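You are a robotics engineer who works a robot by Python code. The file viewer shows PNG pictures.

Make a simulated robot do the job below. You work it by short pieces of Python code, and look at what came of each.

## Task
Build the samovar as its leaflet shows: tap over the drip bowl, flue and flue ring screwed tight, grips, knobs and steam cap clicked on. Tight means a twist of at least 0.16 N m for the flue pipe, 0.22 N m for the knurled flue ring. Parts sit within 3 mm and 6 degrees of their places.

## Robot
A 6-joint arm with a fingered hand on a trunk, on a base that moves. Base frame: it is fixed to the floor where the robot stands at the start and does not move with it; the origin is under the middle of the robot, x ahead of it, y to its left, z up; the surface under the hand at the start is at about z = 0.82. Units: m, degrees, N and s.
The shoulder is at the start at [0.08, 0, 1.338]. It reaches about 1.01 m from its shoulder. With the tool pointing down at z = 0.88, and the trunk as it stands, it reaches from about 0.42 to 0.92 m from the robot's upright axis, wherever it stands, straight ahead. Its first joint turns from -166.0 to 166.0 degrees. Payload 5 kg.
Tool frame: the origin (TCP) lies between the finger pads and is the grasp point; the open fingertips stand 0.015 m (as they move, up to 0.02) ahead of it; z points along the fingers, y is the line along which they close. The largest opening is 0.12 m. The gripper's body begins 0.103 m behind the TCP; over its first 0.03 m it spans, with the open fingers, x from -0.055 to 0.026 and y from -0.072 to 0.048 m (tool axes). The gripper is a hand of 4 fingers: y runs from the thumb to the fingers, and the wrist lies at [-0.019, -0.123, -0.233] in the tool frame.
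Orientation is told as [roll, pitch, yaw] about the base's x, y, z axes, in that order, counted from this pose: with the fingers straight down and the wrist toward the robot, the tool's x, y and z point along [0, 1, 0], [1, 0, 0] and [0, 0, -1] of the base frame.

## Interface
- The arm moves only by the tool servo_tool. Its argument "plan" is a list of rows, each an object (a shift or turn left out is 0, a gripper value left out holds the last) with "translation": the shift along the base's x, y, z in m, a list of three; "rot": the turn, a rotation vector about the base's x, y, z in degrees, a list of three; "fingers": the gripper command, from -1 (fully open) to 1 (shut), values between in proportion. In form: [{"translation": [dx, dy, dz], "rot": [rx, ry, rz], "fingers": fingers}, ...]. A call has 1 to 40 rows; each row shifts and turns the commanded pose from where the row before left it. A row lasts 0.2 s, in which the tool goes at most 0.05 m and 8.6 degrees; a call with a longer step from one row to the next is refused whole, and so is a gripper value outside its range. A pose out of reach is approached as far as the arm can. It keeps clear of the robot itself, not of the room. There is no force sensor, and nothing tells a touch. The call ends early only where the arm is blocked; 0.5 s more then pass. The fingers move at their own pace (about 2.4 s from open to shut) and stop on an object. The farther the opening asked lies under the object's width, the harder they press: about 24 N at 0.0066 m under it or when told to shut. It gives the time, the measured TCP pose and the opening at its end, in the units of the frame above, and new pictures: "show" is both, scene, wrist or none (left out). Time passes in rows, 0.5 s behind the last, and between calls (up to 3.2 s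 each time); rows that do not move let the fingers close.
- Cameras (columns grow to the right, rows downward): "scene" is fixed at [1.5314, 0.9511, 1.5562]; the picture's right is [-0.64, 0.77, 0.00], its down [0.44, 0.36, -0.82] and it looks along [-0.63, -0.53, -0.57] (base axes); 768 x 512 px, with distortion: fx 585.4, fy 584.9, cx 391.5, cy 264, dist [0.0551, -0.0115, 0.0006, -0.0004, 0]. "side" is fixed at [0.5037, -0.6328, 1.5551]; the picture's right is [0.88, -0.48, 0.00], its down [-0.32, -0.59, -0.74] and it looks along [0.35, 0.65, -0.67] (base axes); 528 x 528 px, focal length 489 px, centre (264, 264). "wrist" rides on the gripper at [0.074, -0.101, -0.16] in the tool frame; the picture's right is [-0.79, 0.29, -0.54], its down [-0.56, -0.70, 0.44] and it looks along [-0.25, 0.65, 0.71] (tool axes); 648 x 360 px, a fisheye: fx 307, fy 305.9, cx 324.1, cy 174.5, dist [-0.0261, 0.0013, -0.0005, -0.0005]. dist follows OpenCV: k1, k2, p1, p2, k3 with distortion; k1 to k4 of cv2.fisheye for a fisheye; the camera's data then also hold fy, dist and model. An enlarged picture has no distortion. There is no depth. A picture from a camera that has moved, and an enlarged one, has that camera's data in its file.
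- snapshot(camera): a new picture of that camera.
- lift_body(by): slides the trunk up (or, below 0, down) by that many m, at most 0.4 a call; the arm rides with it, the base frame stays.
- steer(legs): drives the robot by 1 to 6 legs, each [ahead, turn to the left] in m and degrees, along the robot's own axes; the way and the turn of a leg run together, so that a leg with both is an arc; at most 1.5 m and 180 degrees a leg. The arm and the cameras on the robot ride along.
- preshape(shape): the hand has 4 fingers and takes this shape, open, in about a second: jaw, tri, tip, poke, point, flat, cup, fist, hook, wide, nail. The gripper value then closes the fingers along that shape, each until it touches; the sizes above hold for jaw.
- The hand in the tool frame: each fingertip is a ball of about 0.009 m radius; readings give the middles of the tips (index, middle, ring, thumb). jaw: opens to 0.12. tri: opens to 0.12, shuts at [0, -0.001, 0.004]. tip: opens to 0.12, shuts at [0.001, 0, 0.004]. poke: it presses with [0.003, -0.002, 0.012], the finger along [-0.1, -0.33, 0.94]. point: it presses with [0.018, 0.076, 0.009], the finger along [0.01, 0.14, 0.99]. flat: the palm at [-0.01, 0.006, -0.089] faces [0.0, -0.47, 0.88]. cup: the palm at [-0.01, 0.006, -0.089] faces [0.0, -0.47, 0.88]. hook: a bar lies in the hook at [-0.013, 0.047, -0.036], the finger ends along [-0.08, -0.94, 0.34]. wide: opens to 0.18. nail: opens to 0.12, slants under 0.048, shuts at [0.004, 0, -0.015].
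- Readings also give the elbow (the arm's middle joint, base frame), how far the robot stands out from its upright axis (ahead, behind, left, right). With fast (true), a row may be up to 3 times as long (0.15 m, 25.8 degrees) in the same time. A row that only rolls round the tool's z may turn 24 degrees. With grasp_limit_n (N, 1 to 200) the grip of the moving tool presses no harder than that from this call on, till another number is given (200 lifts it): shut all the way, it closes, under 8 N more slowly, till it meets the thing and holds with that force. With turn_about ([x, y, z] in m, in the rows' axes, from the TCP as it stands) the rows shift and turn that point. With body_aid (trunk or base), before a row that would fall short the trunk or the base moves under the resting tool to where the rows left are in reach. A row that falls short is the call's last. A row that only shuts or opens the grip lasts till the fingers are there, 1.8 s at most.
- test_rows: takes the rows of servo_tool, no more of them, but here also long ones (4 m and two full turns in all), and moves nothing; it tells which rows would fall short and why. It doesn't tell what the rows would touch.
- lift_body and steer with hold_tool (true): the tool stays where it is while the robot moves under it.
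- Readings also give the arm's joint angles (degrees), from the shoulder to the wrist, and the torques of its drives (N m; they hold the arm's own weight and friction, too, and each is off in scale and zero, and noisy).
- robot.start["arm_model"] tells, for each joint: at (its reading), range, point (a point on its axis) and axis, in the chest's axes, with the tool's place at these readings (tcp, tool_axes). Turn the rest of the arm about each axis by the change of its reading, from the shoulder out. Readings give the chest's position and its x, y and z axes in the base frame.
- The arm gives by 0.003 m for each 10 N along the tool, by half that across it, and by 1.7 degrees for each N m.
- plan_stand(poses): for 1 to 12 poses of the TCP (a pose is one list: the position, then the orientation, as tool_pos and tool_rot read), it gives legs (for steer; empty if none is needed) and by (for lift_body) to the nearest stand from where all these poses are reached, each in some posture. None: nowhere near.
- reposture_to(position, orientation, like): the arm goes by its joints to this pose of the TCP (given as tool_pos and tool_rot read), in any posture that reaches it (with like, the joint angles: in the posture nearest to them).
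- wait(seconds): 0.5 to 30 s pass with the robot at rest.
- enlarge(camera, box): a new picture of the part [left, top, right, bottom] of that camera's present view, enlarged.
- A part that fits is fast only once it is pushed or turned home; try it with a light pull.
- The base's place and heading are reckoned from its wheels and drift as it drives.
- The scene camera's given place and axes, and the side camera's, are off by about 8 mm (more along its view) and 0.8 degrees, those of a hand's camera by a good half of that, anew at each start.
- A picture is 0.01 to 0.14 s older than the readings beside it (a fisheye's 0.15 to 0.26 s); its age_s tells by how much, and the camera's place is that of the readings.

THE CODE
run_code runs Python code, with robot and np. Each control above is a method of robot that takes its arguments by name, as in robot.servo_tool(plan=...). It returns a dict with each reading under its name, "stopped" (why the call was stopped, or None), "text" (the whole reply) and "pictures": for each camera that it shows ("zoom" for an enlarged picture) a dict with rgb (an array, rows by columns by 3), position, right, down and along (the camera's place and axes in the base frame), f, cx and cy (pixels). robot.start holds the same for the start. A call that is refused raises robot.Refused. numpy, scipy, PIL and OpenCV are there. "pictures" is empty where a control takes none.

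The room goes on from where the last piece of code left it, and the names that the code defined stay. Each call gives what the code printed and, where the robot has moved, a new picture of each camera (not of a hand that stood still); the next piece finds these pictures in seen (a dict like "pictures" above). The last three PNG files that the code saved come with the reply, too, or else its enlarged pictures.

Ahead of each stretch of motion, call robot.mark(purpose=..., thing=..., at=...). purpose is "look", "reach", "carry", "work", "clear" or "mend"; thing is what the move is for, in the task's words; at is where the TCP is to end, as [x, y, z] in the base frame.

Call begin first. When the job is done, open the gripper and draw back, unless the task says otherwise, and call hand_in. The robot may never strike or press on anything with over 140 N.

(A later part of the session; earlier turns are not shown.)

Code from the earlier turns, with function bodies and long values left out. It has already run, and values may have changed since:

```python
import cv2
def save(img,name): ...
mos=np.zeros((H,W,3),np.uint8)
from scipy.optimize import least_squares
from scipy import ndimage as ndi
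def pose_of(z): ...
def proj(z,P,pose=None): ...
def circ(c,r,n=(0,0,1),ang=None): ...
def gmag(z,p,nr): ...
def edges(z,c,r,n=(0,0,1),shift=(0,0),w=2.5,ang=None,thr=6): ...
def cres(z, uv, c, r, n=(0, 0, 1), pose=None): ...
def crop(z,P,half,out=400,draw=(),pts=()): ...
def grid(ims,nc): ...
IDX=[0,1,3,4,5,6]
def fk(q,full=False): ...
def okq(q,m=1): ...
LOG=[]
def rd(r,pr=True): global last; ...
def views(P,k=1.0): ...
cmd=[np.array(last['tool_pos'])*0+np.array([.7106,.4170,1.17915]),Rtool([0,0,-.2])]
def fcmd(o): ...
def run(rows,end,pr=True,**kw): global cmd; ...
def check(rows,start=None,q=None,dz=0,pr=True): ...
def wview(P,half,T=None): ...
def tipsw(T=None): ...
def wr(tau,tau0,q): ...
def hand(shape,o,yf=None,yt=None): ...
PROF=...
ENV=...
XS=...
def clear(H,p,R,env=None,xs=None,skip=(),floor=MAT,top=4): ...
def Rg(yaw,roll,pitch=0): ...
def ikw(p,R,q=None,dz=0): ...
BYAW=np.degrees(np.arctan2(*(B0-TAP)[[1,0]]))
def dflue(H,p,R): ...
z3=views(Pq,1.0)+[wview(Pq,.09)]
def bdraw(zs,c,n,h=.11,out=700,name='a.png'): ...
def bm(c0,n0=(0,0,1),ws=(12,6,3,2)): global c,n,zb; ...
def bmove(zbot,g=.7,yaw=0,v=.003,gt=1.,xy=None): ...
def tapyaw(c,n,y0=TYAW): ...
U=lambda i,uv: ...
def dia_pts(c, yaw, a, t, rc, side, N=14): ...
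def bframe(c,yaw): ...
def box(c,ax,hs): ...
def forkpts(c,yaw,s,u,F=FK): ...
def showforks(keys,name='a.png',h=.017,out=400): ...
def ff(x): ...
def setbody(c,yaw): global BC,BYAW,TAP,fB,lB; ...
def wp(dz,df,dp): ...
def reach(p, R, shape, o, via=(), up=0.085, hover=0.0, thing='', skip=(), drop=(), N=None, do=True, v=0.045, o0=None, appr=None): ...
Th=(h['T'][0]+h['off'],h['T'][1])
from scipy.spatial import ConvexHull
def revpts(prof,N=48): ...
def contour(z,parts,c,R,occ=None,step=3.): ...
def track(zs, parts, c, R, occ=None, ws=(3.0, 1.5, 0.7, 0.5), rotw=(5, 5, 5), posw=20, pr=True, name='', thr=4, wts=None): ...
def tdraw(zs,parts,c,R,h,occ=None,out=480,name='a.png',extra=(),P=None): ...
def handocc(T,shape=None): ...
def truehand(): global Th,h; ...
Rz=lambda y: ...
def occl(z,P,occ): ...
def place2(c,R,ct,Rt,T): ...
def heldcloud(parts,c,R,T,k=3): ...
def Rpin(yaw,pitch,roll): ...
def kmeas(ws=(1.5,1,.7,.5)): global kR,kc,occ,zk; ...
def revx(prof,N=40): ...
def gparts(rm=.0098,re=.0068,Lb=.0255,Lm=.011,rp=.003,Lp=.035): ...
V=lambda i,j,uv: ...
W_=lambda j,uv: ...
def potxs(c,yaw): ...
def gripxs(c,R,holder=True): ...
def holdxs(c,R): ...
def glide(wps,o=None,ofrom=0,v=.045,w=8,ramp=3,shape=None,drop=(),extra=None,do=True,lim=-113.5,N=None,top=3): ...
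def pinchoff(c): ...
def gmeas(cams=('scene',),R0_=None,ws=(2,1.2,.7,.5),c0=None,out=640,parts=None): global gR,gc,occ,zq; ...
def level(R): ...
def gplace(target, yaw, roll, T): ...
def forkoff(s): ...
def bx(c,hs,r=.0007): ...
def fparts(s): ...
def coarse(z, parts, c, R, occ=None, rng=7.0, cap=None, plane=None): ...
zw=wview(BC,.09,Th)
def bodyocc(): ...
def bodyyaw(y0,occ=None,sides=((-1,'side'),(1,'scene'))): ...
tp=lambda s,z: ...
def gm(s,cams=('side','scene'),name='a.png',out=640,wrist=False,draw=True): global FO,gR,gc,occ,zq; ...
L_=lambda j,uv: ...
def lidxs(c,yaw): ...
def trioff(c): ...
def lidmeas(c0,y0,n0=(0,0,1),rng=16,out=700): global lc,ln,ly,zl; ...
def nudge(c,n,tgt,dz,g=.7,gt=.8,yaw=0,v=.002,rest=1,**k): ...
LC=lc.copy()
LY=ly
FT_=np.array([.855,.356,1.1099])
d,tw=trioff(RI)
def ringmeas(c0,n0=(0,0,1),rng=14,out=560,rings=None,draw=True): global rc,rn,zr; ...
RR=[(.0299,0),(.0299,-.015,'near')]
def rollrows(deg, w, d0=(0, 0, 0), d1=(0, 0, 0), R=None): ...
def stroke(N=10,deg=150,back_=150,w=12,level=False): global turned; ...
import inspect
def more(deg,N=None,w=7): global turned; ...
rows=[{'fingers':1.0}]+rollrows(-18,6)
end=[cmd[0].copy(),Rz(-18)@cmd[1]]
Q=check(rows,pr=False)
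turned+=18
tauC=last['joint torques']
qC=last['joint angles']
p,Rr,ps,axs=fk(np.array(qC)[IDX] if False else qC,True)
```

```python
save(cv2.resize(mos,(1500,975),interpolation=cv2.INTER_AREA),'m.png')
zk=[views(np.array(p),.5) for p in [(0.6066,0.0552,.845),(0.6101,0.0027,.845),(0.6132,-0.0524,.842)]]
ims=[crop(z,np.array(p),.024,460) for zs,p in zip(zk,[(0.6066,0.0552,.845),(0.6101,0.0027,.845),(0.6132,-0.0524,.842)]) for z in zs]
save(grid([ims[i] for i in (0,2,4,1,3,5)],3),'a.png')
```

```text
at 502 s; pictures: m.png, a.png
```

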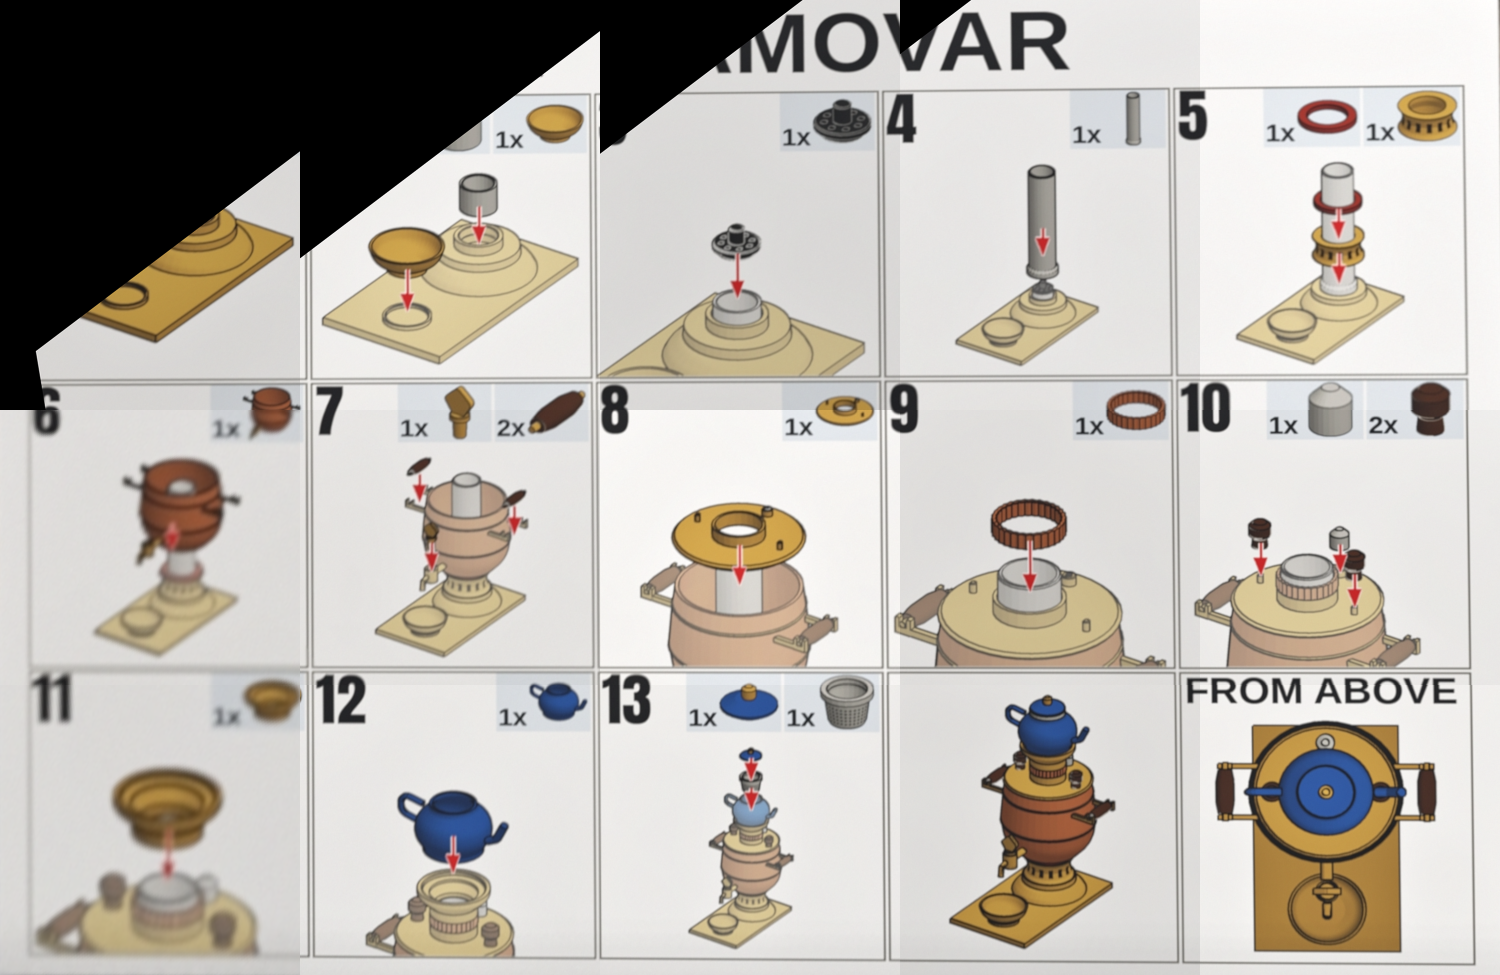

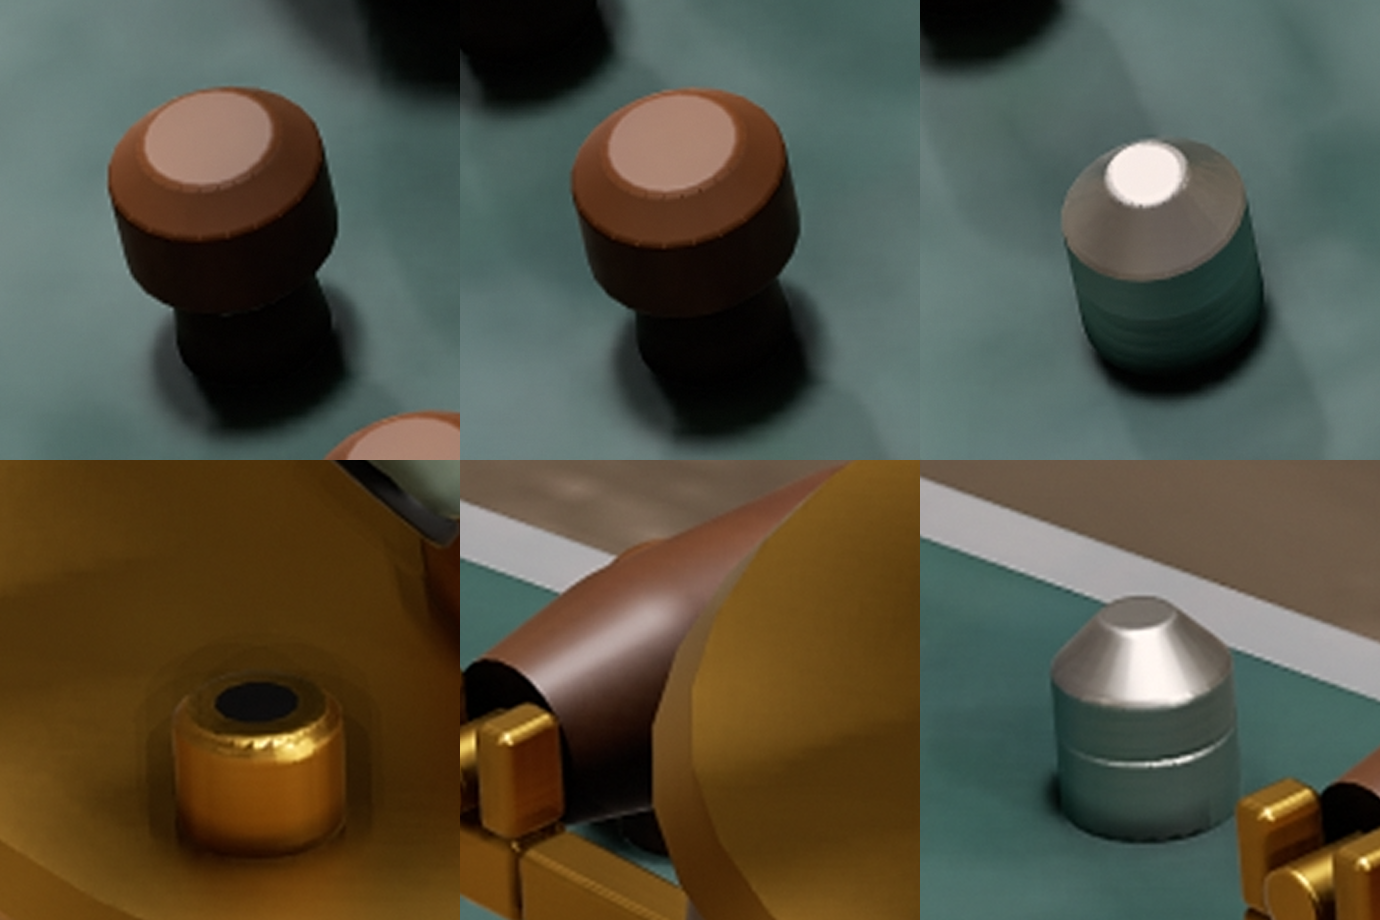

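```python
save(cv2.resize(mos[740:1340,2340:2960],None,fx=2,fy=2,interpolation=cv2.INTER_CUBIC),'m.png')
# earlier zooms that see the knobs
def iszoom(z): return isinstance(z,dict) and 'rgb' in z and 'f' in z
found=[]
def scan(name,v,d=0):
    if iszoom(v):
        try:
            u=proj(v,np.array([0.6101,0.0027,.845]));H_,W_=v['rgb'].shape[:2]
            if 20<u[0]<W_-20 and 20<u[1]<H_-20: found.append((name,round(v['f']),np.round(pose_of(v)[0],2).tolist(),round(v['f']/np.linalg.norm(pose_of(v)[0]-[.61,0,.845])/1000,2)))
        except Exception as e: pass
    elif isinstance(v,(list,tuple)) and d<3 and len(v)<300:
        for i,x in enumerate(v): scan(f'{name}[{i}]',x,d+1)
    elif isinstance(v,dict) and d<3:
        for k,x in v.items(): scan(f'{name}[{k!r}]',x,d+1)
for k,v in list(globals().items()):
    if not k.startswith('_'): scan(k,v)
for f in sorted(found,key=lambda f:-f[3])[:25]: print(f)
```

```text
('zk[0][0]', 5872, [0.5, -0.62, 1.55], np.float64(6.18))
('zk[1][0]', 5872, [0.5, -0.62, 1.55], np.float64(6.18))
('zk[2][0]', 5872, [0.5, -0.62, 1.55], np.float64(6.18))
('zk[0][1]', 7034, [1.54, 0.95, 1.56], np.float64(4.66))
('zk[1][1]', 7034, [1.54, 0.95, 1.56], np.float64(4.66))
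('zk[2][1]', 7034, [1.54, 0.95, 1.56], np.float64(4.66))
("zfk[('scene', -1)]", 5055, [1.54, 0.95, 1.56], np.float64(3.35))
('ob2[8][0]', 5055, [1.54, 0.95, 1.56], np.float64(3.35))
('ob2[9][0]', 5055, [1.54, 0.95, 1.56], np.float64(3.35))
('ob2[10][0]', 5055, [1.54, 0.95, 1.56], np.float64(3.35))
('zsn', 5060, [1.54, 0.95, 1.56], np.float64(3.35))
("M0['side']", 2936, [0.5, -0.62, 1.55], np.float64(3.09))
("HO[12]['z'][0]", 2936, [0.5, -0.62, 1.55], np.float64(3.09))
("HO[32]['z'][0]", 2936, [0.5, -0.62, 1.55], np.float64(3.09))
("HO[33]['z'][0]", 2936, [0.5, -0.62, 1.55], np.float64(3.09))
("HO[34]['z'][0]", 2936, [0.5, -0.62, 1.55], np.float64(3.09))
('ZM[0]', 2936, [0.5, -0.62, 1.55], np.float64(3.09))
('zr[1]', 3912, [1.54, 0.95, 1.56], np.float64(2.59))
("HO[5]['z'][1]", 3528, [1.54, 0.95, 1.56], np.float64(2.34))
("HO[14]['z'][1]", 3529, [1.54, 0.95, 1.56], np.float64(2.34))
("HO[15]['z'][1]", 3529, [1.54, 0.95, 1.56], np.float64(2.34))
("HO[16]['z'][1]", 3529, [1.54, 0.95, 1.56], np.float64(2.34))
('TO[2][1]', 3528, [1.54, 0.95, 1.56], np.float64(2.34))
('TO[3][1]', 3528, [1.54, 0.95, 1.56], np.float64(2.34))
('TZ[1]', 3528, [1.54, 0.95, 1.56], np.float64(2.34))
at 502 s; pictures: m.png
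```

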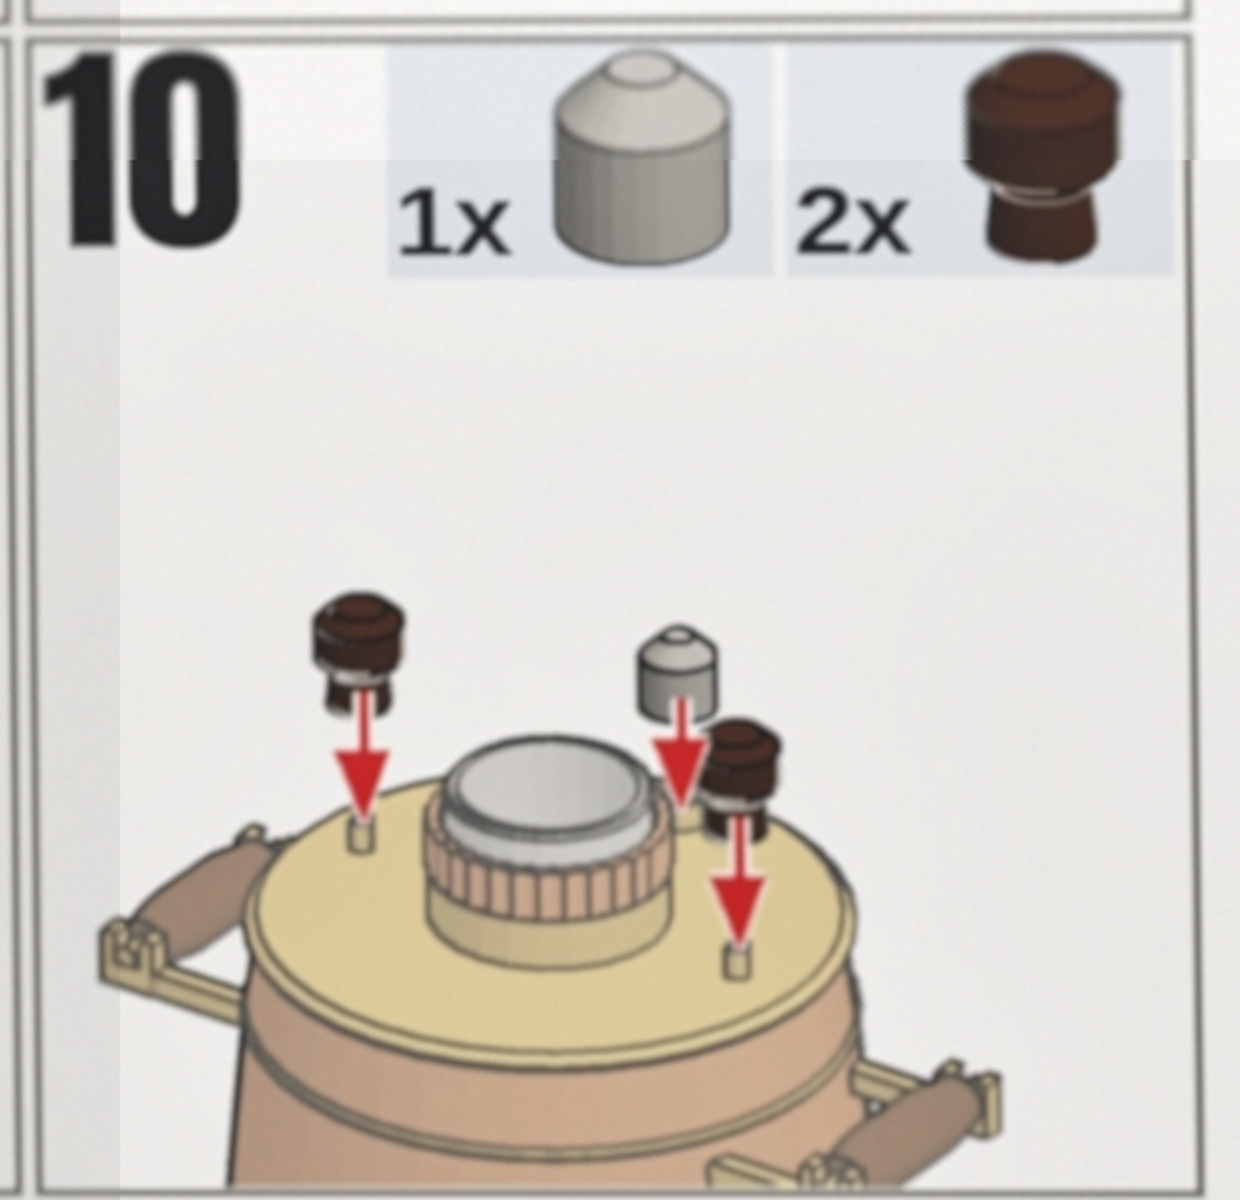

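```python
fs=[f for f in sorted(found,key=lambda f:-f[3]) if f[2][0]>1.5]
print([(f[0],f[3]) for f in fs])
ims=[]
for f in fs[3:27]:
    z=eval(f[0]);im=crop(z,np.array([0.6101,0.02,.845]),.06,250);cv2.putText(im,f[0][:24],(2,14),0,.45,(255,255,0),1);ims.append(im)
while len(ims)%6: ims.append(ims[-1]*0)
save(grid(ims,6),'a.png')
```

```text
[('zk[0][1]', np.float64(4.66)), ('zk[1][1]', np.float64(4.66)), ('zk[2][1]', np.float64(4.66)), ("zfk[('scene', -1)]", np.float64(3.35)), ('ob2[8][0]', np.float64(3.35)), ('ob2[9][0]', np.float64(3.35)), ('ob2[10][0]', np.float64(3.35)), ('zsn', np.float64(3.35)), ('zr[1]', np.float64(2.59)), ("HO[5]['z'][1]", np.float64(2.34)), ("HO[14]['z'][1]", np.float64(2.34)), ("HO[15]['z'][1]", np.float64(2.34)), ("HO[16]['z'][1]", np.float64(2.34)), ('TO[2][1]', np.float64(2.34)), ('TO[3][1]', np.float64(2.34)), ('TZ[1]', np.float64(2.34)), ('zg[0][1]', np.float64(2.34)), ('z3[1]', np.float64(2.33)), ('z', np.float64(2.33)), ("M0['scene']", np.float64(2.33)), ("HO[4]['z'][1]", np.float64(2.33)), ("HO[8]['z'][1]", np.float64(2.33)), ('ZM[1]', np.float64(2.33)), ('A_', np.float64(2.33)), ('B_', np.float64(2.33)), ('zq[1]', np.float64(2.13)), ('sa', np.float64(1.81)), ('zl[1]', np.float64(1.55)), ('zb[1]', np.float64(1.46))]
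at 502 s; pictures: a.png
```

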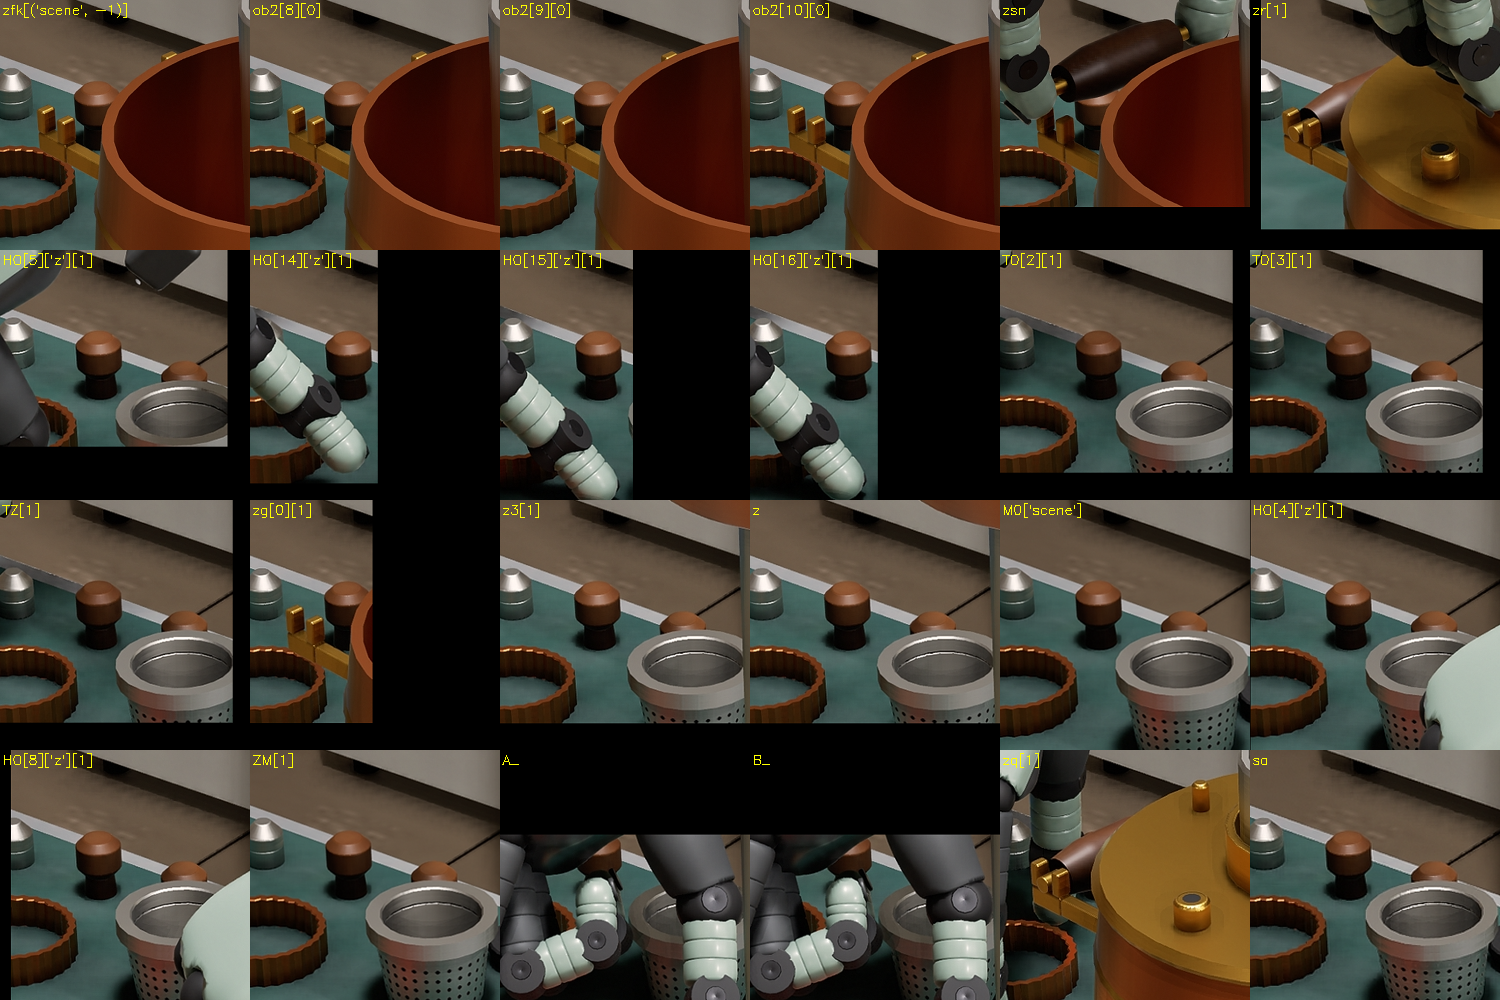

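```python
def fitprof(zs,c,mk,x0,inner,ws=(1.5,1.,.6,.4),occ=None):
    # mk(x) -> list of profiles (convex parts); inner(x) -> extra rings; fits centre and sizes to the outlines
    x=np.r_[c,x0]
    for w in ws:
        parts=[revpts(p) for p in mk(x[3:])];it=[]
        for z in zs:
            sc=z['f']/((x[:3]-pose_of(z)[0])@pose_of(z)[1][:,2])*1e-3
            X,nr=contour(z,parts,x[:3],np.eye(3),occ,step=2);p=proj(z,X+x[:3]);s=np.arange(-max(1.5,w*sc),max(1.5,w*sc)+.01,.25)
            g=ndi.gaussian_filter1d(gmag(z,p[:,None]+nr[:,None]*s[None,:,None],nr[:,None]),2,axis=1,mode='nearest');i=(g*np.exp(-.5*(s/(s[-1]*1.2))**2)).argmax(1);q=p+nr*s[i][:,None];ok=(i>0)&(i<len(s)-1)&(g.max(1)>2.5)
            E=[edges(z,x[:3]+[0,0,hh],r,np.array([0,0,1.]),w=max(1.5,w*sc),thr=3) for r,hh in inner(x[3:])]
            it.append((z,q[ok],sc,E))
        def f(y):
            out=[]
            for z,q,sc,E in it:
                d=[]
                for p in mk(y[3:]):
                    hh=ConvexHull(proj(z,revpts(p)+y[:3]));d.append((q@hh.equations[:,:2].T+hh.equations[:,2]).max(1))
                out.append(np.min(d,0)/sc)
                out+=[cres(z,e,y[:3]+[0,0,hh],r,np.array([0,0,1.]))/sc for e,(r,hh) in zip(E,inner(y[3:])) if len(e)]
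            return np.concatenate(out+[(y[3:]-x0)*100])
        s=least_squares(f,x,x_scale=1e-3,loss='cauchy',f_scale=max(.12,w/4));x=s.x
    print(x[:3],np.round(x[3:]*1e3,2),(np.abs(s.fun)<.2).sum(),len(s.fun));return x[:3],x[3:]
mkK=lambda x:[[(x[0],0),(x[1],-x[2]),(x[1],-x[3]),(x[4],-x[5])],[(x[4],-x[5]),(x[6],-x[7])]]
zsA=[zk[1][0],z3[1]]
KA,xk=fitprof(zsA,np.array([.6101,.0027,.8595]),mkK,np.array([.0065,.011,.005,.015,.0065,.019,.0078,.0295]),lambda x:[(x[0],0),(x[1],-x[2])])
mkC=lambda x:[[(x[0],0),(x[1],-x[2]),(x[1],-x[3])]]
CA,xc=fitprof(zk[2],np.array([.6132,-.0524,.851]),mkC,np.array([.004,.0095,.006,.021]),lambda x:[(x[0],0),(x[1],-x[2])])
KP=[revpts(p) for p in mkK(xk)];CPp=[revpts(p) for p in mkC(xc)]
dr=lambda z,P,c,rs:[contour(z,P,c,np.eye(3),None,step=5)[0]+c]+[circ(c+[0,0,hh],r,np.array([0,0,1.]))[::3] for r,hh in rs]
save(grid([crop(z,KA-[0,0,.014],.022,560,draw=dr(z,KP,KA,[(xk[0],0),(xk[1],-xk[2])])) for z in zsA]+[crop(z,CA-[0,0,.01],.022,560,draw=dr(z,CPp,CA,[(xc[0],0),(xc[1],-xc[2])])) for z in zk[2]],2),'a.png')
```

```text
[0.6103 0.0023 0.8592] [ 6.59 10.88  4.01 14.88  6.84 19.79  7.91 29.77] 727 821
[ 0.614  -0.0525  0.851 ] [ 4.2   9.45  5.87 21.73] 759 821
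at 502 s; pictures: a.png
```

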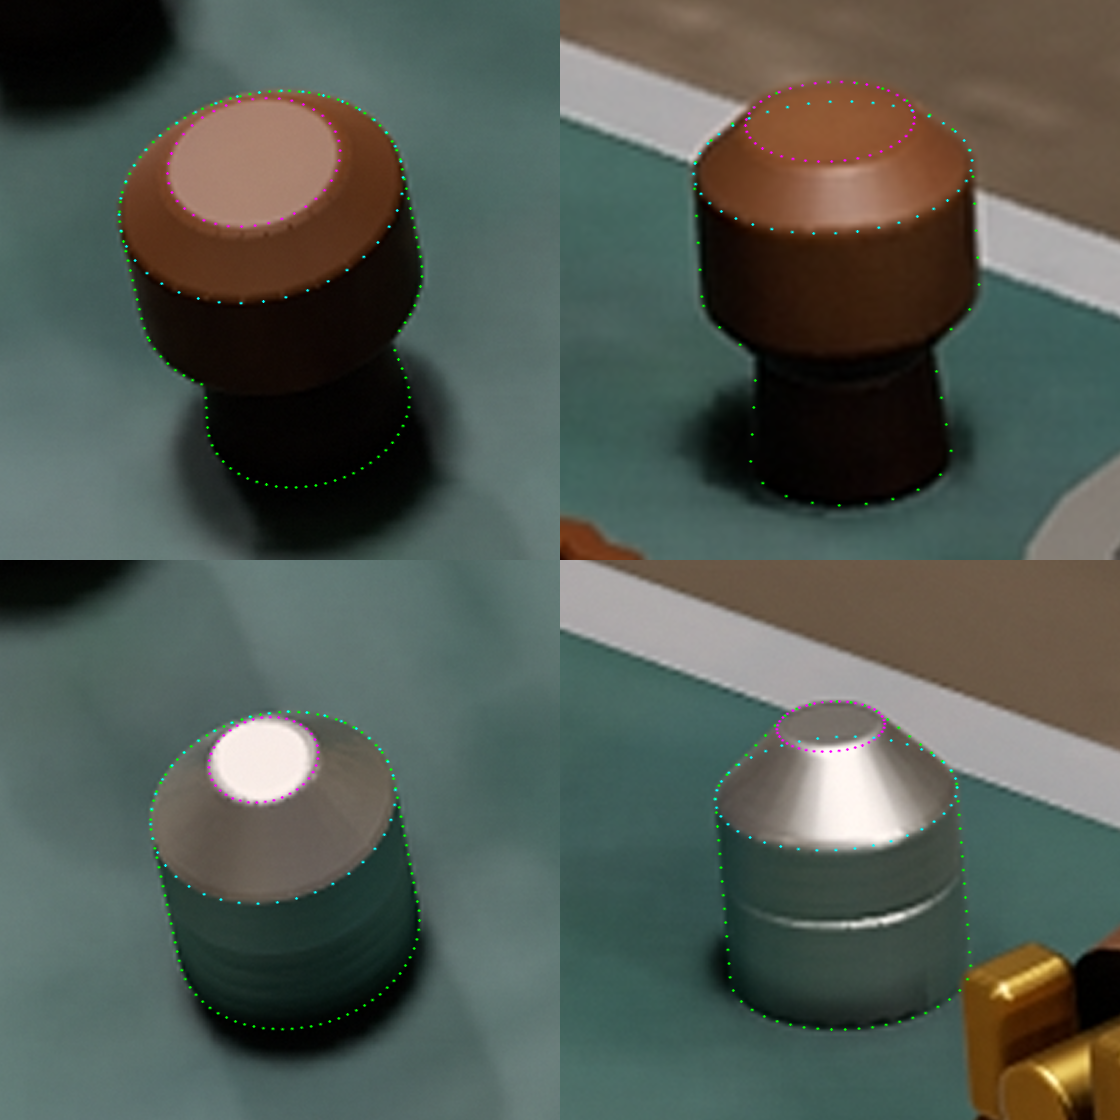

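```python
for i,L in enumerate(LOG):
    if L['opening']<.036 and L['shape'] in('tri','tip','nail'): print(i,L['t'],L['shape'],L['tool_pos'],L['tool_rot'],L['opening'],L['fingertips'])
KB,_=track([zk[0][0]],KP,np.array([.6066,.0552,KA[2]]),np.eye(3),rotw=(1e3,1e3,1e3),posw=[20,20,1e5],name='knobB')
KA2,_=track([zk[1][0]],KP,KA,np.eye(3),rotw=(1e3,1e3,1e3),posw=[20,20,1e5],name='knobA')
```

```text
6 11.7 tri [0.6822, -0.0514, 0.8635] [0.0, 0.1, -35.0] 0.0324 [[0.0114, 0.0244, 0.0044], [-0.0108, 0.0239, 0.0054], [-0.0317, -0.0082, -0.0674], [0.0002, -0.027, 0.0034]]
7 15.2 tri [0.8568, 0.3548, 0.9193] [-0.1, 0.1, -35.1] 0.0317 [[0.0109, 0.023, 0.0051], [-0.0108, 0.0239, 0.0054], [-0.0342, -0.0058, -0.0779], [0.0009, -0.0269, 0.0039]]
8 16.5 tri [0.8575, 0.358, 0.8915] [-0.1, -0.2, -35.2] 0.0321 [[0.0109, 0.023, 0.0051], [-0.0107, 0.0238, 0.0041], [-0.0342, -0.0058, -0.0779], [0.0009, -0.0269, 0.0039]]
17 35.1 tri [0.6034, 0.1131, 0.883] [0.1, 0.1, 80.2] 0.0289 [[0.0113, 0.0229, 0.0044], [-0.0109, 0.0231, 0.005], [-0.0326, -0.0085, -0.065], [0.0, -0.0241, 0.0033]]
18 36.2 tri [0.6028, 0.1143, 0.8545] [0.2, 0.1, 80.1] 0.0289 [[0.0113, 0.0229, 0.0044], [-0.0109, 0.0231, 0.005], [-0.0326, -0.0085, -0.065], [0.0, -0.0241, 0.0033]]
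19 38.3 tri [0.6026, 0.1141, 0.8547] [0.2, 0.1, 80.1] 0.002 [[0.0117, 0.0061, 0.0042], [-0.0127, 0.0096, 0.0042], [-0.0327, -0.0083, -0.0731], [0.0013, -0.0114, 0.0025]]
20 42.2 tri [0.8535, 0.3598, 0.9219] [0.2, 0.1, -30.1] 0.0016 [[0.0106, 0.0059, 0.0044], [-0.0122, 0.0107, 0.0052], [-0.033, -0.0048, -0.0777], [0.0007, -0.0123, 0.0038]]
21 43.5 tri [0.8567, 0.3592, 0.9128] [0.3, 0.1, -30.0] 0.0017 [[0.0106, 0.0059, 0.0044], [-0.0122, 0.0089, 0.0034], [-0.033, -0.0048, -0.0777], [0.0007, -0.0123, 0.0038]]
22 44.0 tri [0.8577, 0.3582, 0.9107] [0.3, 0.1, -30.0] 0.0026 [[0.0105, 0.005, 0.0048], [-0.0114, 0.0091, 0.0033], [-0.033, -0.0048, -0.0777], [-0.0006, -0.0132, 0.0034]]
74 199.5 tip [0.8522, 0.3524, 1.1324] [43.1, 0.9, -50.3] 0.0 [[0.0031, 0.0048, 0.0049], [-0.0105, -0.0027, -0.0687], [-0.0326, -0.0054, -0.0774], [-0.0006, -0.0085, 0.0027]]
124 311.5 tip [0.6159, -0.1096, 0.858] [20.2, 0.2, -53.4] 0.0304 [[0.0027, 0.021, 0.0037], [-0.0106, -0.0054, -0.0574], [-0.0339, -0.0076, -0.0663], [-0.0004, -0.0203, 0.0024]]
125 313.2 tip [0.617, -0.1083, 0.8557] [20.2, 0.2, -53.4] 0.0138 [[0.0012, 0.017, 0.0046], [-0.0101, -0.0032, -0.0627], [-0.0329, -0.0077, -0.0721], [0.0001, -0.0168, 0.0028]]
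126 314.7 tip [0.6167, -0.1082, 0.8922] [20.2, 0.2, -53.4] 0.0147 [[0.0018, 0.0171, 0.0054], [-0.0106, -0.0018, -0.0685], [-0.0329, -0.0057, -0.0784], [0.0001, -0.0168, 0.0028]]
127 318.6 tip [0.7407, 0.3652, 0.9989] [19.4, -0.5, -69.4] 0.0141 [[0.0023, 0.0162, 0.0055], [-0.0106, -0.0018, -0.0685], [-0.0329, -0.0057, -0.0784], [0.0013, -0.0166, 0.0027]]
128 320.7 tip [0.7433, 0.3659, 0.9765] [18.9, -2.5, -67.6] 0.0126 [[0.0023, 0.0162, 0.0055], [-0.0104, -0.0029, -0.0698], [-0.0329, -0.0057, -0.0784], [0.0001, -0.0185, 0.0044]]
129 321.1 tip [0.7442, 0.3673, 0.9753] [18.9, -2.5, -67.6] 0.0126 [[0.0023, 0.0162, 0.0055], [-0.0104, -0.0029, -0.0698], [-0.0329, -0.0057, -0.0784], [0.0001, -0.0185, 0.0044]]
146 357.1 tip [0.8612, 0.4585, 1.0548] [-7.9, -0.8, -4.5] 0.0001 [[0.0037, 0.0077, 0.0045], [-0.011, -0.0026, -0.0689], [-0.0331, -0.0049, -0.0768], [-0.0016, -0.0072, 0.0044]]
147 357.8 tip [0.8613, 0.4583, 1.0546] [-7.8, -0.8, -4.6] 0.0001 [[0.0037, 0.0077, 0.0045], [-0.011, -0.0026, -0.0689], [-0.0331, -0.0049, -0.0768], [-0.0016, -0.0072, 0.0044]]
148 368.5 tip [0.6993, 0.0325, 0.8556] [-7.8, -25.1, 46.6] 0.029 [[0.0013, 0.024, 0.0055], [-0.011, -0.0039, -0.056], [-0.0325, -0.0076, -0.065], [0.0006, -0.024, 0.0023]]
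149 370.4 tip [0.7215, 0.0565, 0.8543] [-7.8, -24.8, 46.6] 0.0283 [[0.0013, 0.024, 0.0055], [-0.011, -0.0039, -0.056], [-0.0325, -0.0076, -0.065], [0.0001, -0.0239, 0.0045]]
150 373.0 tip [0.6736, -0.04, 0.8488] [-23.8, -1.8, 61.1] 0.0287 [[0.0013, 0.024, 0.0055], [-0.011, -0.0039, -0.056], [-0.0325, -0.0076, -0.065], [0.0005, -0.0258, 0.0033]]
151 374.1 tip [0.6735, -0.0413, 0.8453] [-24.0, -1.6, 60.9] 0.0288 [[0.0013, 0.024, 0.0055], [-0.011, -0.0039, -0.056], [-0.0325, -0.0076, -0.065], [0.0006, -0.0234, 0.0036]]
152 375.2 tip [0.6748, -0.0412, 0.8463] [-24.0, -1.9, 61.0] 0.0122 [[0.0024, 0.0164, 0.0046], [-0.011, -0.0039, -0.056], [-0.0331, -0.0071, -0.0655], [-0.0009, -0.0188, 0.0043]]
153 376.5 tip [0.6755, -0.042, 0.866] [-23.9, -1.7, 61.1] 0.0115 [[0.002, 0.0147, 0.0052], [-0.0104, -0.0043, -0.0654], [-0.0319, -0.0075, -0.0734], [-0.0001, -0.0177, 0.004]]
154 378.5 tip [0.6753, -0.0419, 0.8655] [-23.9, -1.7, 61.1] 0.0116 [[0.002, 0.0147, 0.0052], [-0.0104, -0.0043, -0.0654], [-0.0319, -0.0075, -0.0734], [-0.0001, -0.0177, 0.004]]
155 384.0 tip [0.864, 0.4614, 1.0539] [-27.2, 21.0, 83.2] 0.0104 [[0.0016, 0.0151, 0.006], [-0.0111, -0.0026, -0.0653], [-0.0322, -0.006, -0.0756], [-0.001, -0.0171, 0.0046]]
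156 385.9 tip [0.8622, 0.4623, 1.0413] [-25.5, 21.0, 85.3] 0.0104 [[0.0016, 0.0151, 0.006], [-0.0115, -0.0023, -0.0647], [-0.0335, -0.0065, -0.0739], [-0.001, -0.0171, 0.0046]]
157 387.6 tip [0.8617, 0.4631, 1.0406] [-25.7, 20.9, 85.2] 0.0113 [[0.0023, 0.0148, 0.0047], [-0.0119, -0.0032, -0.068], [-0.0332, -0.0054, -0.0773], [-0.0014, -0.0171, 0.0029]]
158 388.7 tip [0.8631, 0.4653, 1.0405] [-25.7, 20.9, 85.2] 0.0114 [[0.0023, 0.0148, 0.0047], [-0.0109, -0.0022, -0.0692], [-0.0332, -0.0054, -0.0773], [-0.0014, -0.0171, 0.0029]]
159 390.6 tip [0.8645, 0.4615, 1.0472] [-25.4, 20.9, 85.3] 0.0119 [[0.0023, 0.0148, 0.0047], [-0.0107, -0.0033, -0.0669], [-0.0326, -0.0051, -0.0763], [0.0006, -0.0158, 0.0034]]
160 392.1 tip [0.8636, 0.461, 1.0451] [-25.5, 21.1, 85.3] 0.0261 [[0.0006, 0.0207, 0.0047], [-0.0111, -0.0035, -0.0624], [-0.0333, -0.0086, -0.0679], [-0.0001, -0.0211, 0.0027]]
161 397.3 tip [0.9198, -0.0387, 0.9297] [0.0, -0.7, -41.2] 0.0264 [[0.001, 0.0213, 0.0044], [-0.0101, -0.0039, -0.0563], [-0.033, -0.009, -0.0655], [0.0003, -0.0217, 0.0029]]
  knobB [0.6067 0.0551 0.8592] tilt [-0. -0.] yaw -0.0 inl [(149, 149)]
  knobA [0.6103 0.0023 0.8592] tilt [ 0. -0.] yaw -0.0 inl [(146, 148)]
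at 502 s; pictures: none, as the robot has not moved
```

```python
LC=lc.copy();LY=-5.2
ENV['lid']=('lid',LC-[0,0,.026]);ENV['ring']=('ring',np.r_[FT_[:2],1.0852]);ENV['flue']=('flue',np.r_[FT_[:2],FT_[2]-.244])
PROF['knob']=[(.008,0),(.007,.010),(.011,.015),(.011,.026),(.007,.030)];PROF['cap']=[(.0095,0),(.0095,.016),(.004,.022)]
ENV['knobA']=('knob',KA-[0,0,.03]);ENV['knobB']=('knob',KB-[0,0,.03]);ENV['cap']=('cap',CA-[0,0,.022]);XS['pegs']=lidxs(LC,LY)
def pegtop(a): return LC+[.0557*np.cos(np.radians(LY+a)),.0557*np.sin(np.radians(LY+a)),-.0056]
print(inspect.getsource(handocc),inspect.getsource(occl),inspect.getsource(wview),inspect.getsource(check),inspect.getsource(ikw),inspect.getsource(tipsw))
def occ_at(p,R,o): A=np.vstack(list(hand('tri',o).values()));return np.c_[A[:,:3]@R.T+p,A[:,3]]
FO=np.array([np.r_[FT_[:2]+r*np.array([np.cos(a),np.sin(a)]),z_,.004] for a in np.arange(0,6.28,.2) for r,z_ in((.0225,1.106),(.026,1.096),(.026,1.090),(.026,1.084),(.026,1.078))])
zs=views(LC,1.5)
for nm,a,P,H_,hg,yaws in(('vent',0,CPp,.022,.0115,(-60,-52,-45,-38,60,75,90,100)),('right',-90,KP,.03,.0205,(-45,-34,-20)),('left',90,KP,.03,.0205,(-25,-18,-12,-5,10,25))):
    b=pegtop(a)-[0,0,.009]
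    for y in yaws:
        R=Rg(y,0);p=b+[0,0,hg+.0045]-R[:,1]*.0016;c=b+[0,0,H_+.012];oc=np.vstack([occ_at(p+[0,0,.012],R,.016),FO])
        vis=[round(len(contour(z,P,c,np.eye(3),oc,step=1)[0])/len(contour(z,P,c,np.eye(3),None,step=1)[0]),2) for z in zs]
        q=ikw(p,R,last['joint angles'],0)
        print(nm,y,vis,clear(hand('tri',.028),p,R,xs={},top=2),np.round(q[0] if isinstance(q,tuple) else q))
```

```text
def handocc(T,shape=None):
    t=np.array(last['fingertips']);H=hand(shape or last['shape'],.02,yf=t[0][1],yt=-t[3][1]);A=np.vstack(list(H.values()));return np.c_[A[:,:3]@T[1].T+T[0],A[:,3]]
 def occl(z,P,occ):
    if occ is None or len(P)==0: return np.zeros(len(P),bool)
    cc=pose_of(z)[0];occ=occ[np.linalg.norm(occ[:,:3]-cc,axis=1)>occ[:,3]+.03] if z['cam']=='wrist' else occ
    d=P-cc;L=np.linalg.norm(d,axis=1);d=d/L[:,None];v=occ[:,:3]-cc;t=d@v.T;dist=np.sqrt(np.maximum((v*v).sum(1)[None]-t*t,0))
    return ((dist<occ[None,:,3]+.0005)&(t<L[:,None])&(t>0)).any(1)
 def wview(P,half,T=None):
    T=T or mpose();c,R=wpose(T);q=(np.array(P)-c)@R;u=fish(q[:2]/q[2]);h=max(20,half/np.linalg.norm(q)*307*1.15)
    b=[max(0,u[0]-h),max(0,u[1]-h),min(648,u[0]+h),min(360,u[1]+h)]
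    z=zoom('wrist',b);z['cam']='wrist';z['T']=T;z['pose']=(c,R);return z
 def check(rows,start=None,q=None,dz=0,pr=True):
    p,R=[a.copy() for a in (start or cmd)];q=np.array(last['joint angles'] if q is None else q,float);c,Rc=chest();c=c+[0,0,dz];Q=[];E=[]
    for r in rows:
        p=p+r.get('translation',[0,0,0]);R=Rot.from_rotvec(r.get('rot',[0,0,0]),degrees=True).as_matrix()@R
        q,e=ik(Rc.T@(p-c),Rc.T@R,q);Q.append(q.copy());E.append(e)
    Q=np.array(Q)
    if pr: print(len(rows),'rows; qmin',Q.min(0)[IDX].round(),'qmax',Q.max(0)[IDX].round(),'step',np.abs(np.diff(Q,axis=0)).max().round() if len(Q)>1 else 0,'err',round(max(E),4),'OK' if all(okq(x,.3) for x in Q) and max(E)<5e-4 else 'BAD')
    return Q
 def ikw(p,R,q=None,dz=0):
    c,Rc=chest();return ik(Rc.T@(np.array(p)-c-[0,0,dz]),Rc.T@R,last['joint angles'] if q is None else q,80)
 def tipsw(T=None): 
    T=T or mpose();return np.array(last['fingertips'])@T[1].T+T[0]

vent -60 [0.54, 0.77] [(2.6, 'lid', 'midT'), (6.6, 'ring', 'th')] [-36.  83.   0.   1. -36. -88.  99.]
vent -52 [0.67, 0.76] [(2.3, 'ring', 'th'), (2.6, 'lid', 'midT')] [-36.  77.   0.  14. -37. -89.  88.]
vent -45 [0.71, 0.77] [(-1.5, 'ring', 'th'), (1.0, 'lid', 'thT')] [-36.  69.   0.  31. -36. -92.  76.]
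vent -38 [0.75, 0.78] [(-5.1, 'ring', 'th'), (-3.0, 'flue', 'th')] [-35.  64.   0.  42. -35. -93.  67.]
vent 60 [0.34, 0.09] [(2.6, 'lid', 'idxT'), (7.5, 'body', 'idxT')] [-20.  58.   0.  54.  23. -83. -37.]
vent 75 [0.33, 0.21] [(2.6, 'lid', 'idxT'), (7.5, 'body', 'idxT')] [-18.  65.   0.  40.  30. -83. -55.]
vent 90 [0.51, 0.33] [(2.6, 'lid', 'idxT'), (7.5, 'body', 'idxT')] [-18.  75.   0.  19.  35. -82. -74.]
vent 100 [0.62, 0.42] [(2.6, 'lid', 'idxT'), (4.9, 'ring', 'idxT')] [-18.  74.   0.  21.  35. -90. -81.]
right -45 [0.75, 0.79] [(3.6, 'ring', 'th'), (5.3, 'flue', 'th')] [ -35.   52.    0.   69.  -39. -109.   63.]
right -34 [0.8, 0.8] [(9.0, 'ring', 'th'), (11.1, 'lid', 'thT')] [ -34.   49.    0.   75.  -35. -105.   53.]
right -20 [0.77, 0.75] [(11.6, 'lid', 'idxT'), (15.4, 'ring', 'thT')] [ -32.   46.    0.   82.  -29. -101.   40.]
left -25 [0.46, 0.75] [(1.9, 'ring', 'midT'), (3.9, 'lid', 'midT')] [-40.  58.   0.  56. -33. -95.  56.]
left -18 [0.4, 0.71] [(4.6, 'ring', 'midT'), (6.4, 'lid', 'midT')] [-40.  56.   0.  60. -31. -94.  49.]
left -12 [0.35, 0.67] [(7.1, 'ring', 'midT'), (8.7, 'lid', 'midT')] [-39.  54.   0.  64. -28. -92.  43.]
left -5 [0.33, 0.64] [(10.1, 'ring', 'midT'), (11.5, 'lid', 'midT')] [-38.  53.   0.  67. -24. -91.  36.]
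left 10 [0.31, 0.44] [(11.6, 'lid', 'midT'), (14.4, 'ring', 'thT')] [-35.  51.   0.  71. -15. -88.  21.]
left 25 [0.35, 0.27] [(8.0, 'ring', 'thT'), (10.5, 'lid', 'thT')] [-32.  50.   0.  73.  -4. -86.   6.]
at 502 s; pictures: 1078_zoom.png, 1079_zoom.png
```

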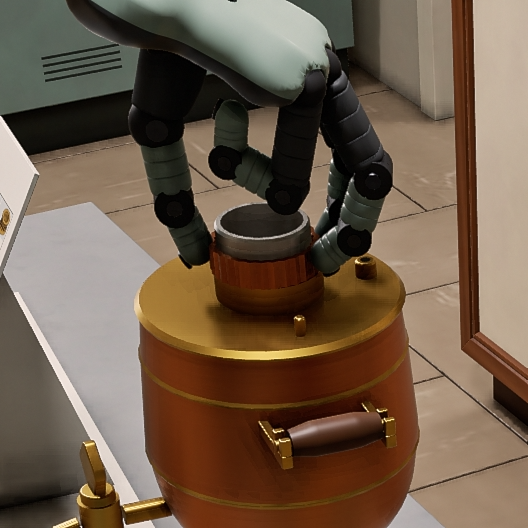

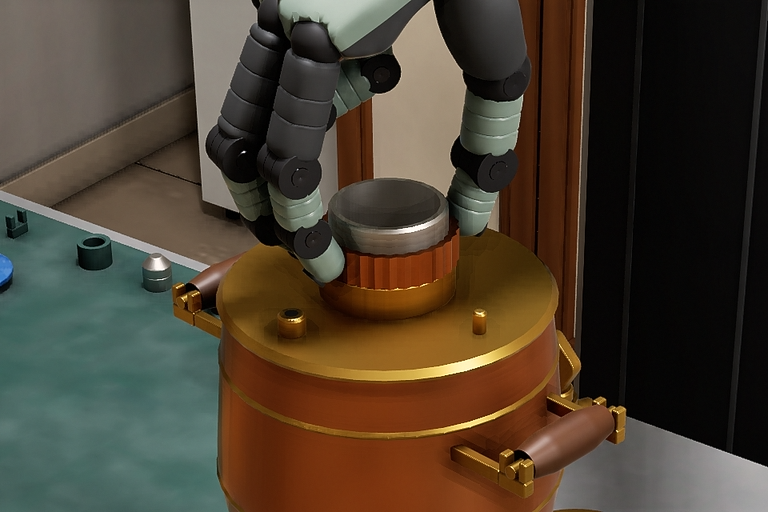

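```python
Rk=Rg(-32,0);pB=KB-[0,0,.0095]+[0,0,.0045]-Rk[:,1]*.0016
print(clear(hand('tri',.034),pB,Rk,top=4))
robot.mark(purpose='clear',thing='knurled flue ring',at=[float(x) for x in cmd[0]+[0,0,.03]])
run([{'fingers':fcmd(.072)}],cmd,pr=False);print(last['opening'],last['joint torques'],np.round(wr(tauC,last['joint torques'],qC)[0],2))
robot.mark(purpose='reach',thing='knob',at=[float(x) for x in pB])
wps=[(cmd[0]+[0,0,.04],cmd[1]),(np.array([.78,.25,1.13]),Rk),(pB+[.01,.015,.09],Rk),(pB+[0,0,.05],Rk),(pB+[0,0,.016],Rk)]
glide(wps,o=.034,ofrom=6,v=.04,ramp=4,do=False)
glide(wps,o=.034,ofrom=6,v=.04,ramp=4)
d,tw=trioff(KB-[0,0,.0095])
zs=views(KB,.7);zw=wview(KB-[0,0,.01],.04,Th)
save(grid([crop(z,KB-[0,0,.005],.04,520,draw=[contour(z,KP,KB,np.eye(3),None,step=4)[0]+KB,tw[[0,1,3]]]) for z in zs+[zw]],3),'a.png')
```

```text
[(6.8, 'knobB', 'midT'), (10.7, 'floor', 'idxT'), (11.9, 'knobA', 'mid'), (21.9, 'strainer', 'idx')]
 meas-cmd mm [ 1.3 -1.1  1.3] deg [ 0.17 -0.32 -0.31] 
0.0719 [-0.23, 40.24, 1.09, 8.39, -1.23, 0.8, 0.17] [ 0.63 -1.09 -1.39 -0.28 -0.26 -0.91]
18 rows; qmin [ -37.   -9.   68.  -38. -117.   39.] qmax [-21.  54. 129. -29. -90.  52.] step 9.0 err 0.0 BAD
 sweep [(5.4, 'ring', 'thT', 0), (9.9, 'flue', 'thT', 0), (11.4, 'lid', 'midT', 0)]
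 sweep [(9.9, 'knobB', 'idxT', 11), (15.0, 'knobA', 'midT', 11), (20.0, 'strainer', 'idxT', 10)]
18 rows; qmin [ -37.   -9.   68.  -38. -117.   39.] qmax [-21.  54. 129. -29. -90.  52.] step 9.0 err 0.0 BAD
 sweep [(5.4, 'ring', 'thT', 0), (9.9, 'flue', 'thT', 0), (11.4, 'lid', 'midT', 0)]
 sweep [(9.9, 'knobB', 'idxT', 11), (15.0, 'knobA', 'midT', 11), (20.0, 'strainer', 'idxT', 10)]
Traceback (most recent call last):
  File "code217", line 8, in <module>
    glide(wps,o=.034,ofrom=6,v=.04,ramp=4)
    ~~~~~^^^^^^^^^^^^^^^^^^^^^^^^^^^^^^^^^
  File "code148", line 12, in glide
    assert Q[:,5].min()>lim and Q[:,3].min()>8;run(rows,end,pr=False,**({} if N is None else {'grasp_limit_n':N}));print(' open',last['opening'],last['fingertips'])
           ^^^^^^^^^^^^^^^^^^^^^^^^^^^^^^^^^^^
AssertionError
at 504 s; pictures: scene, wrist, side
```

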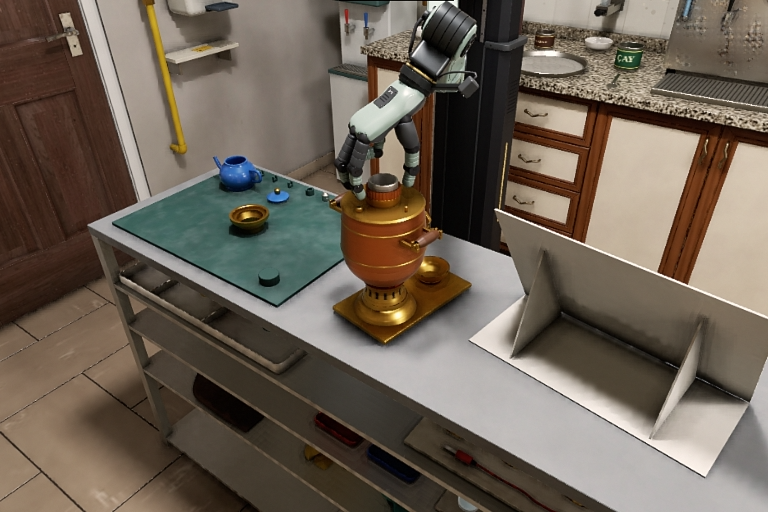

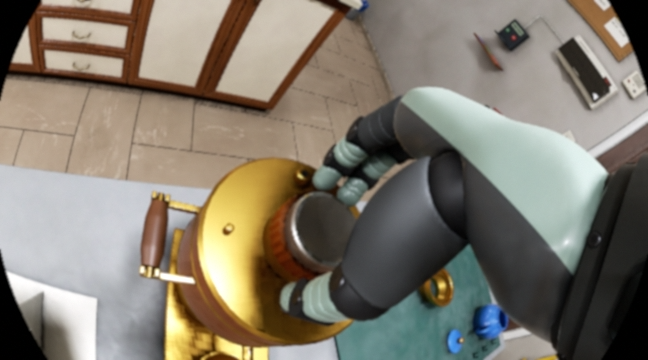

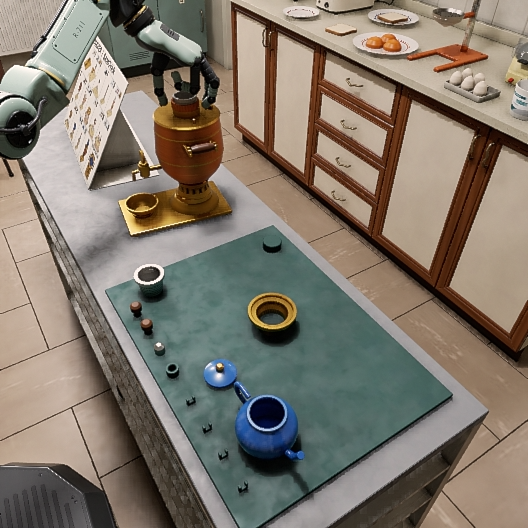

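```python
wps=[(cmd[0]+[0,0,.036],Rg(-25,0)),(np.array([.835,.27,1.12]),Rg(-20,0)),(np.array([.76,.17,1.03]),Rg(-22,0)),(pB+[.012,.012,.085],Rk),(pB+[0,0,.05],Rk),(pB+[0,0,.016],Rk)]
rows,end=glide(wps,o=.034,ofrom=6,v=.04,ramp=4,do=False)
print(check(rows,pr=False)[:,5].round())
```

```text
18 rows; qmin [ -37.   -9.   68.  -34. -107.   33.] qmax [-21.  54. 129. -28. -90.  52.] step 8.0 err 0.0 OK
 sweep [(5.4, 'ring', 'thT', 0), (9.4, 'flue', 'thT', 1), (11.4, 'lid', 'midT', 0)]
 sweep [(9.9, 'knobB', 'idxT', 11), (15.0, 'knobA', 'midT', 11), (20.0, 'strainer', 'idxT', 10)]
[-101. -103. -104. -106. -107. -107. -107. -106. -106. -106. -105. -104. -103.  -99.  -95.  -92.  -90.  -90.]
at 504 s; pictures: none, as the robot has not moved
```

```python
glide(wps,o=.034,ofrom=6,v=.04,ramp=4)
d,tw=trioff(KB-[0,0,.0095])
zs=views(KB,.7);zw=wview(KB-[0,0,.01],.04,Th)
save(grid([crop(z,KB-[0,0,.005],.04,520,draw=[contour(z,KP,KB,np.eye(3),None,step=4)[0]+KB,tw[[0,1,3]]]) for z in zs+[zw]],3),'a.png')
```

```text
18 rows; qmin [ -37.   -9.   68.  -34. -107.   33.] qmax [-21.  54. 129. -28. -90.  52.] step 8.0 err 0.0 OK
 sweep [(5.4, 'ring', 'thT', 0), (9.4, 'flue', 'thT', 1), (11.4, 'lid', 'midT', 0)]
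 sweep [(9.9, 'knobB', 'idxT', 11), (15.0, 'knobA', 'midT', 11), (20.0, 'strainer', 'idxT', 10)]
 meas-cmd mm [-0.4 -2.3  0.9] deg [ 0.08 -0.05 -0.5 ] 
 open 0.0351 [[0.0106, 0.0257, 0.0045], [-0.0112, 0.0262, 0.0052], [-0.0329, -0.0076, -0.0641], [0.0004, -0.0273, 0.0027]]
 tips mid-part mm [-3.1 -0.4 18.4] tool axes [ -1.9  -2.4 -18.4] heights [17.7 17.  19.5] hand off [-0.8  0.7  0.8] 4
at 507 s; pictures: scene, wrist, side, a.png
```

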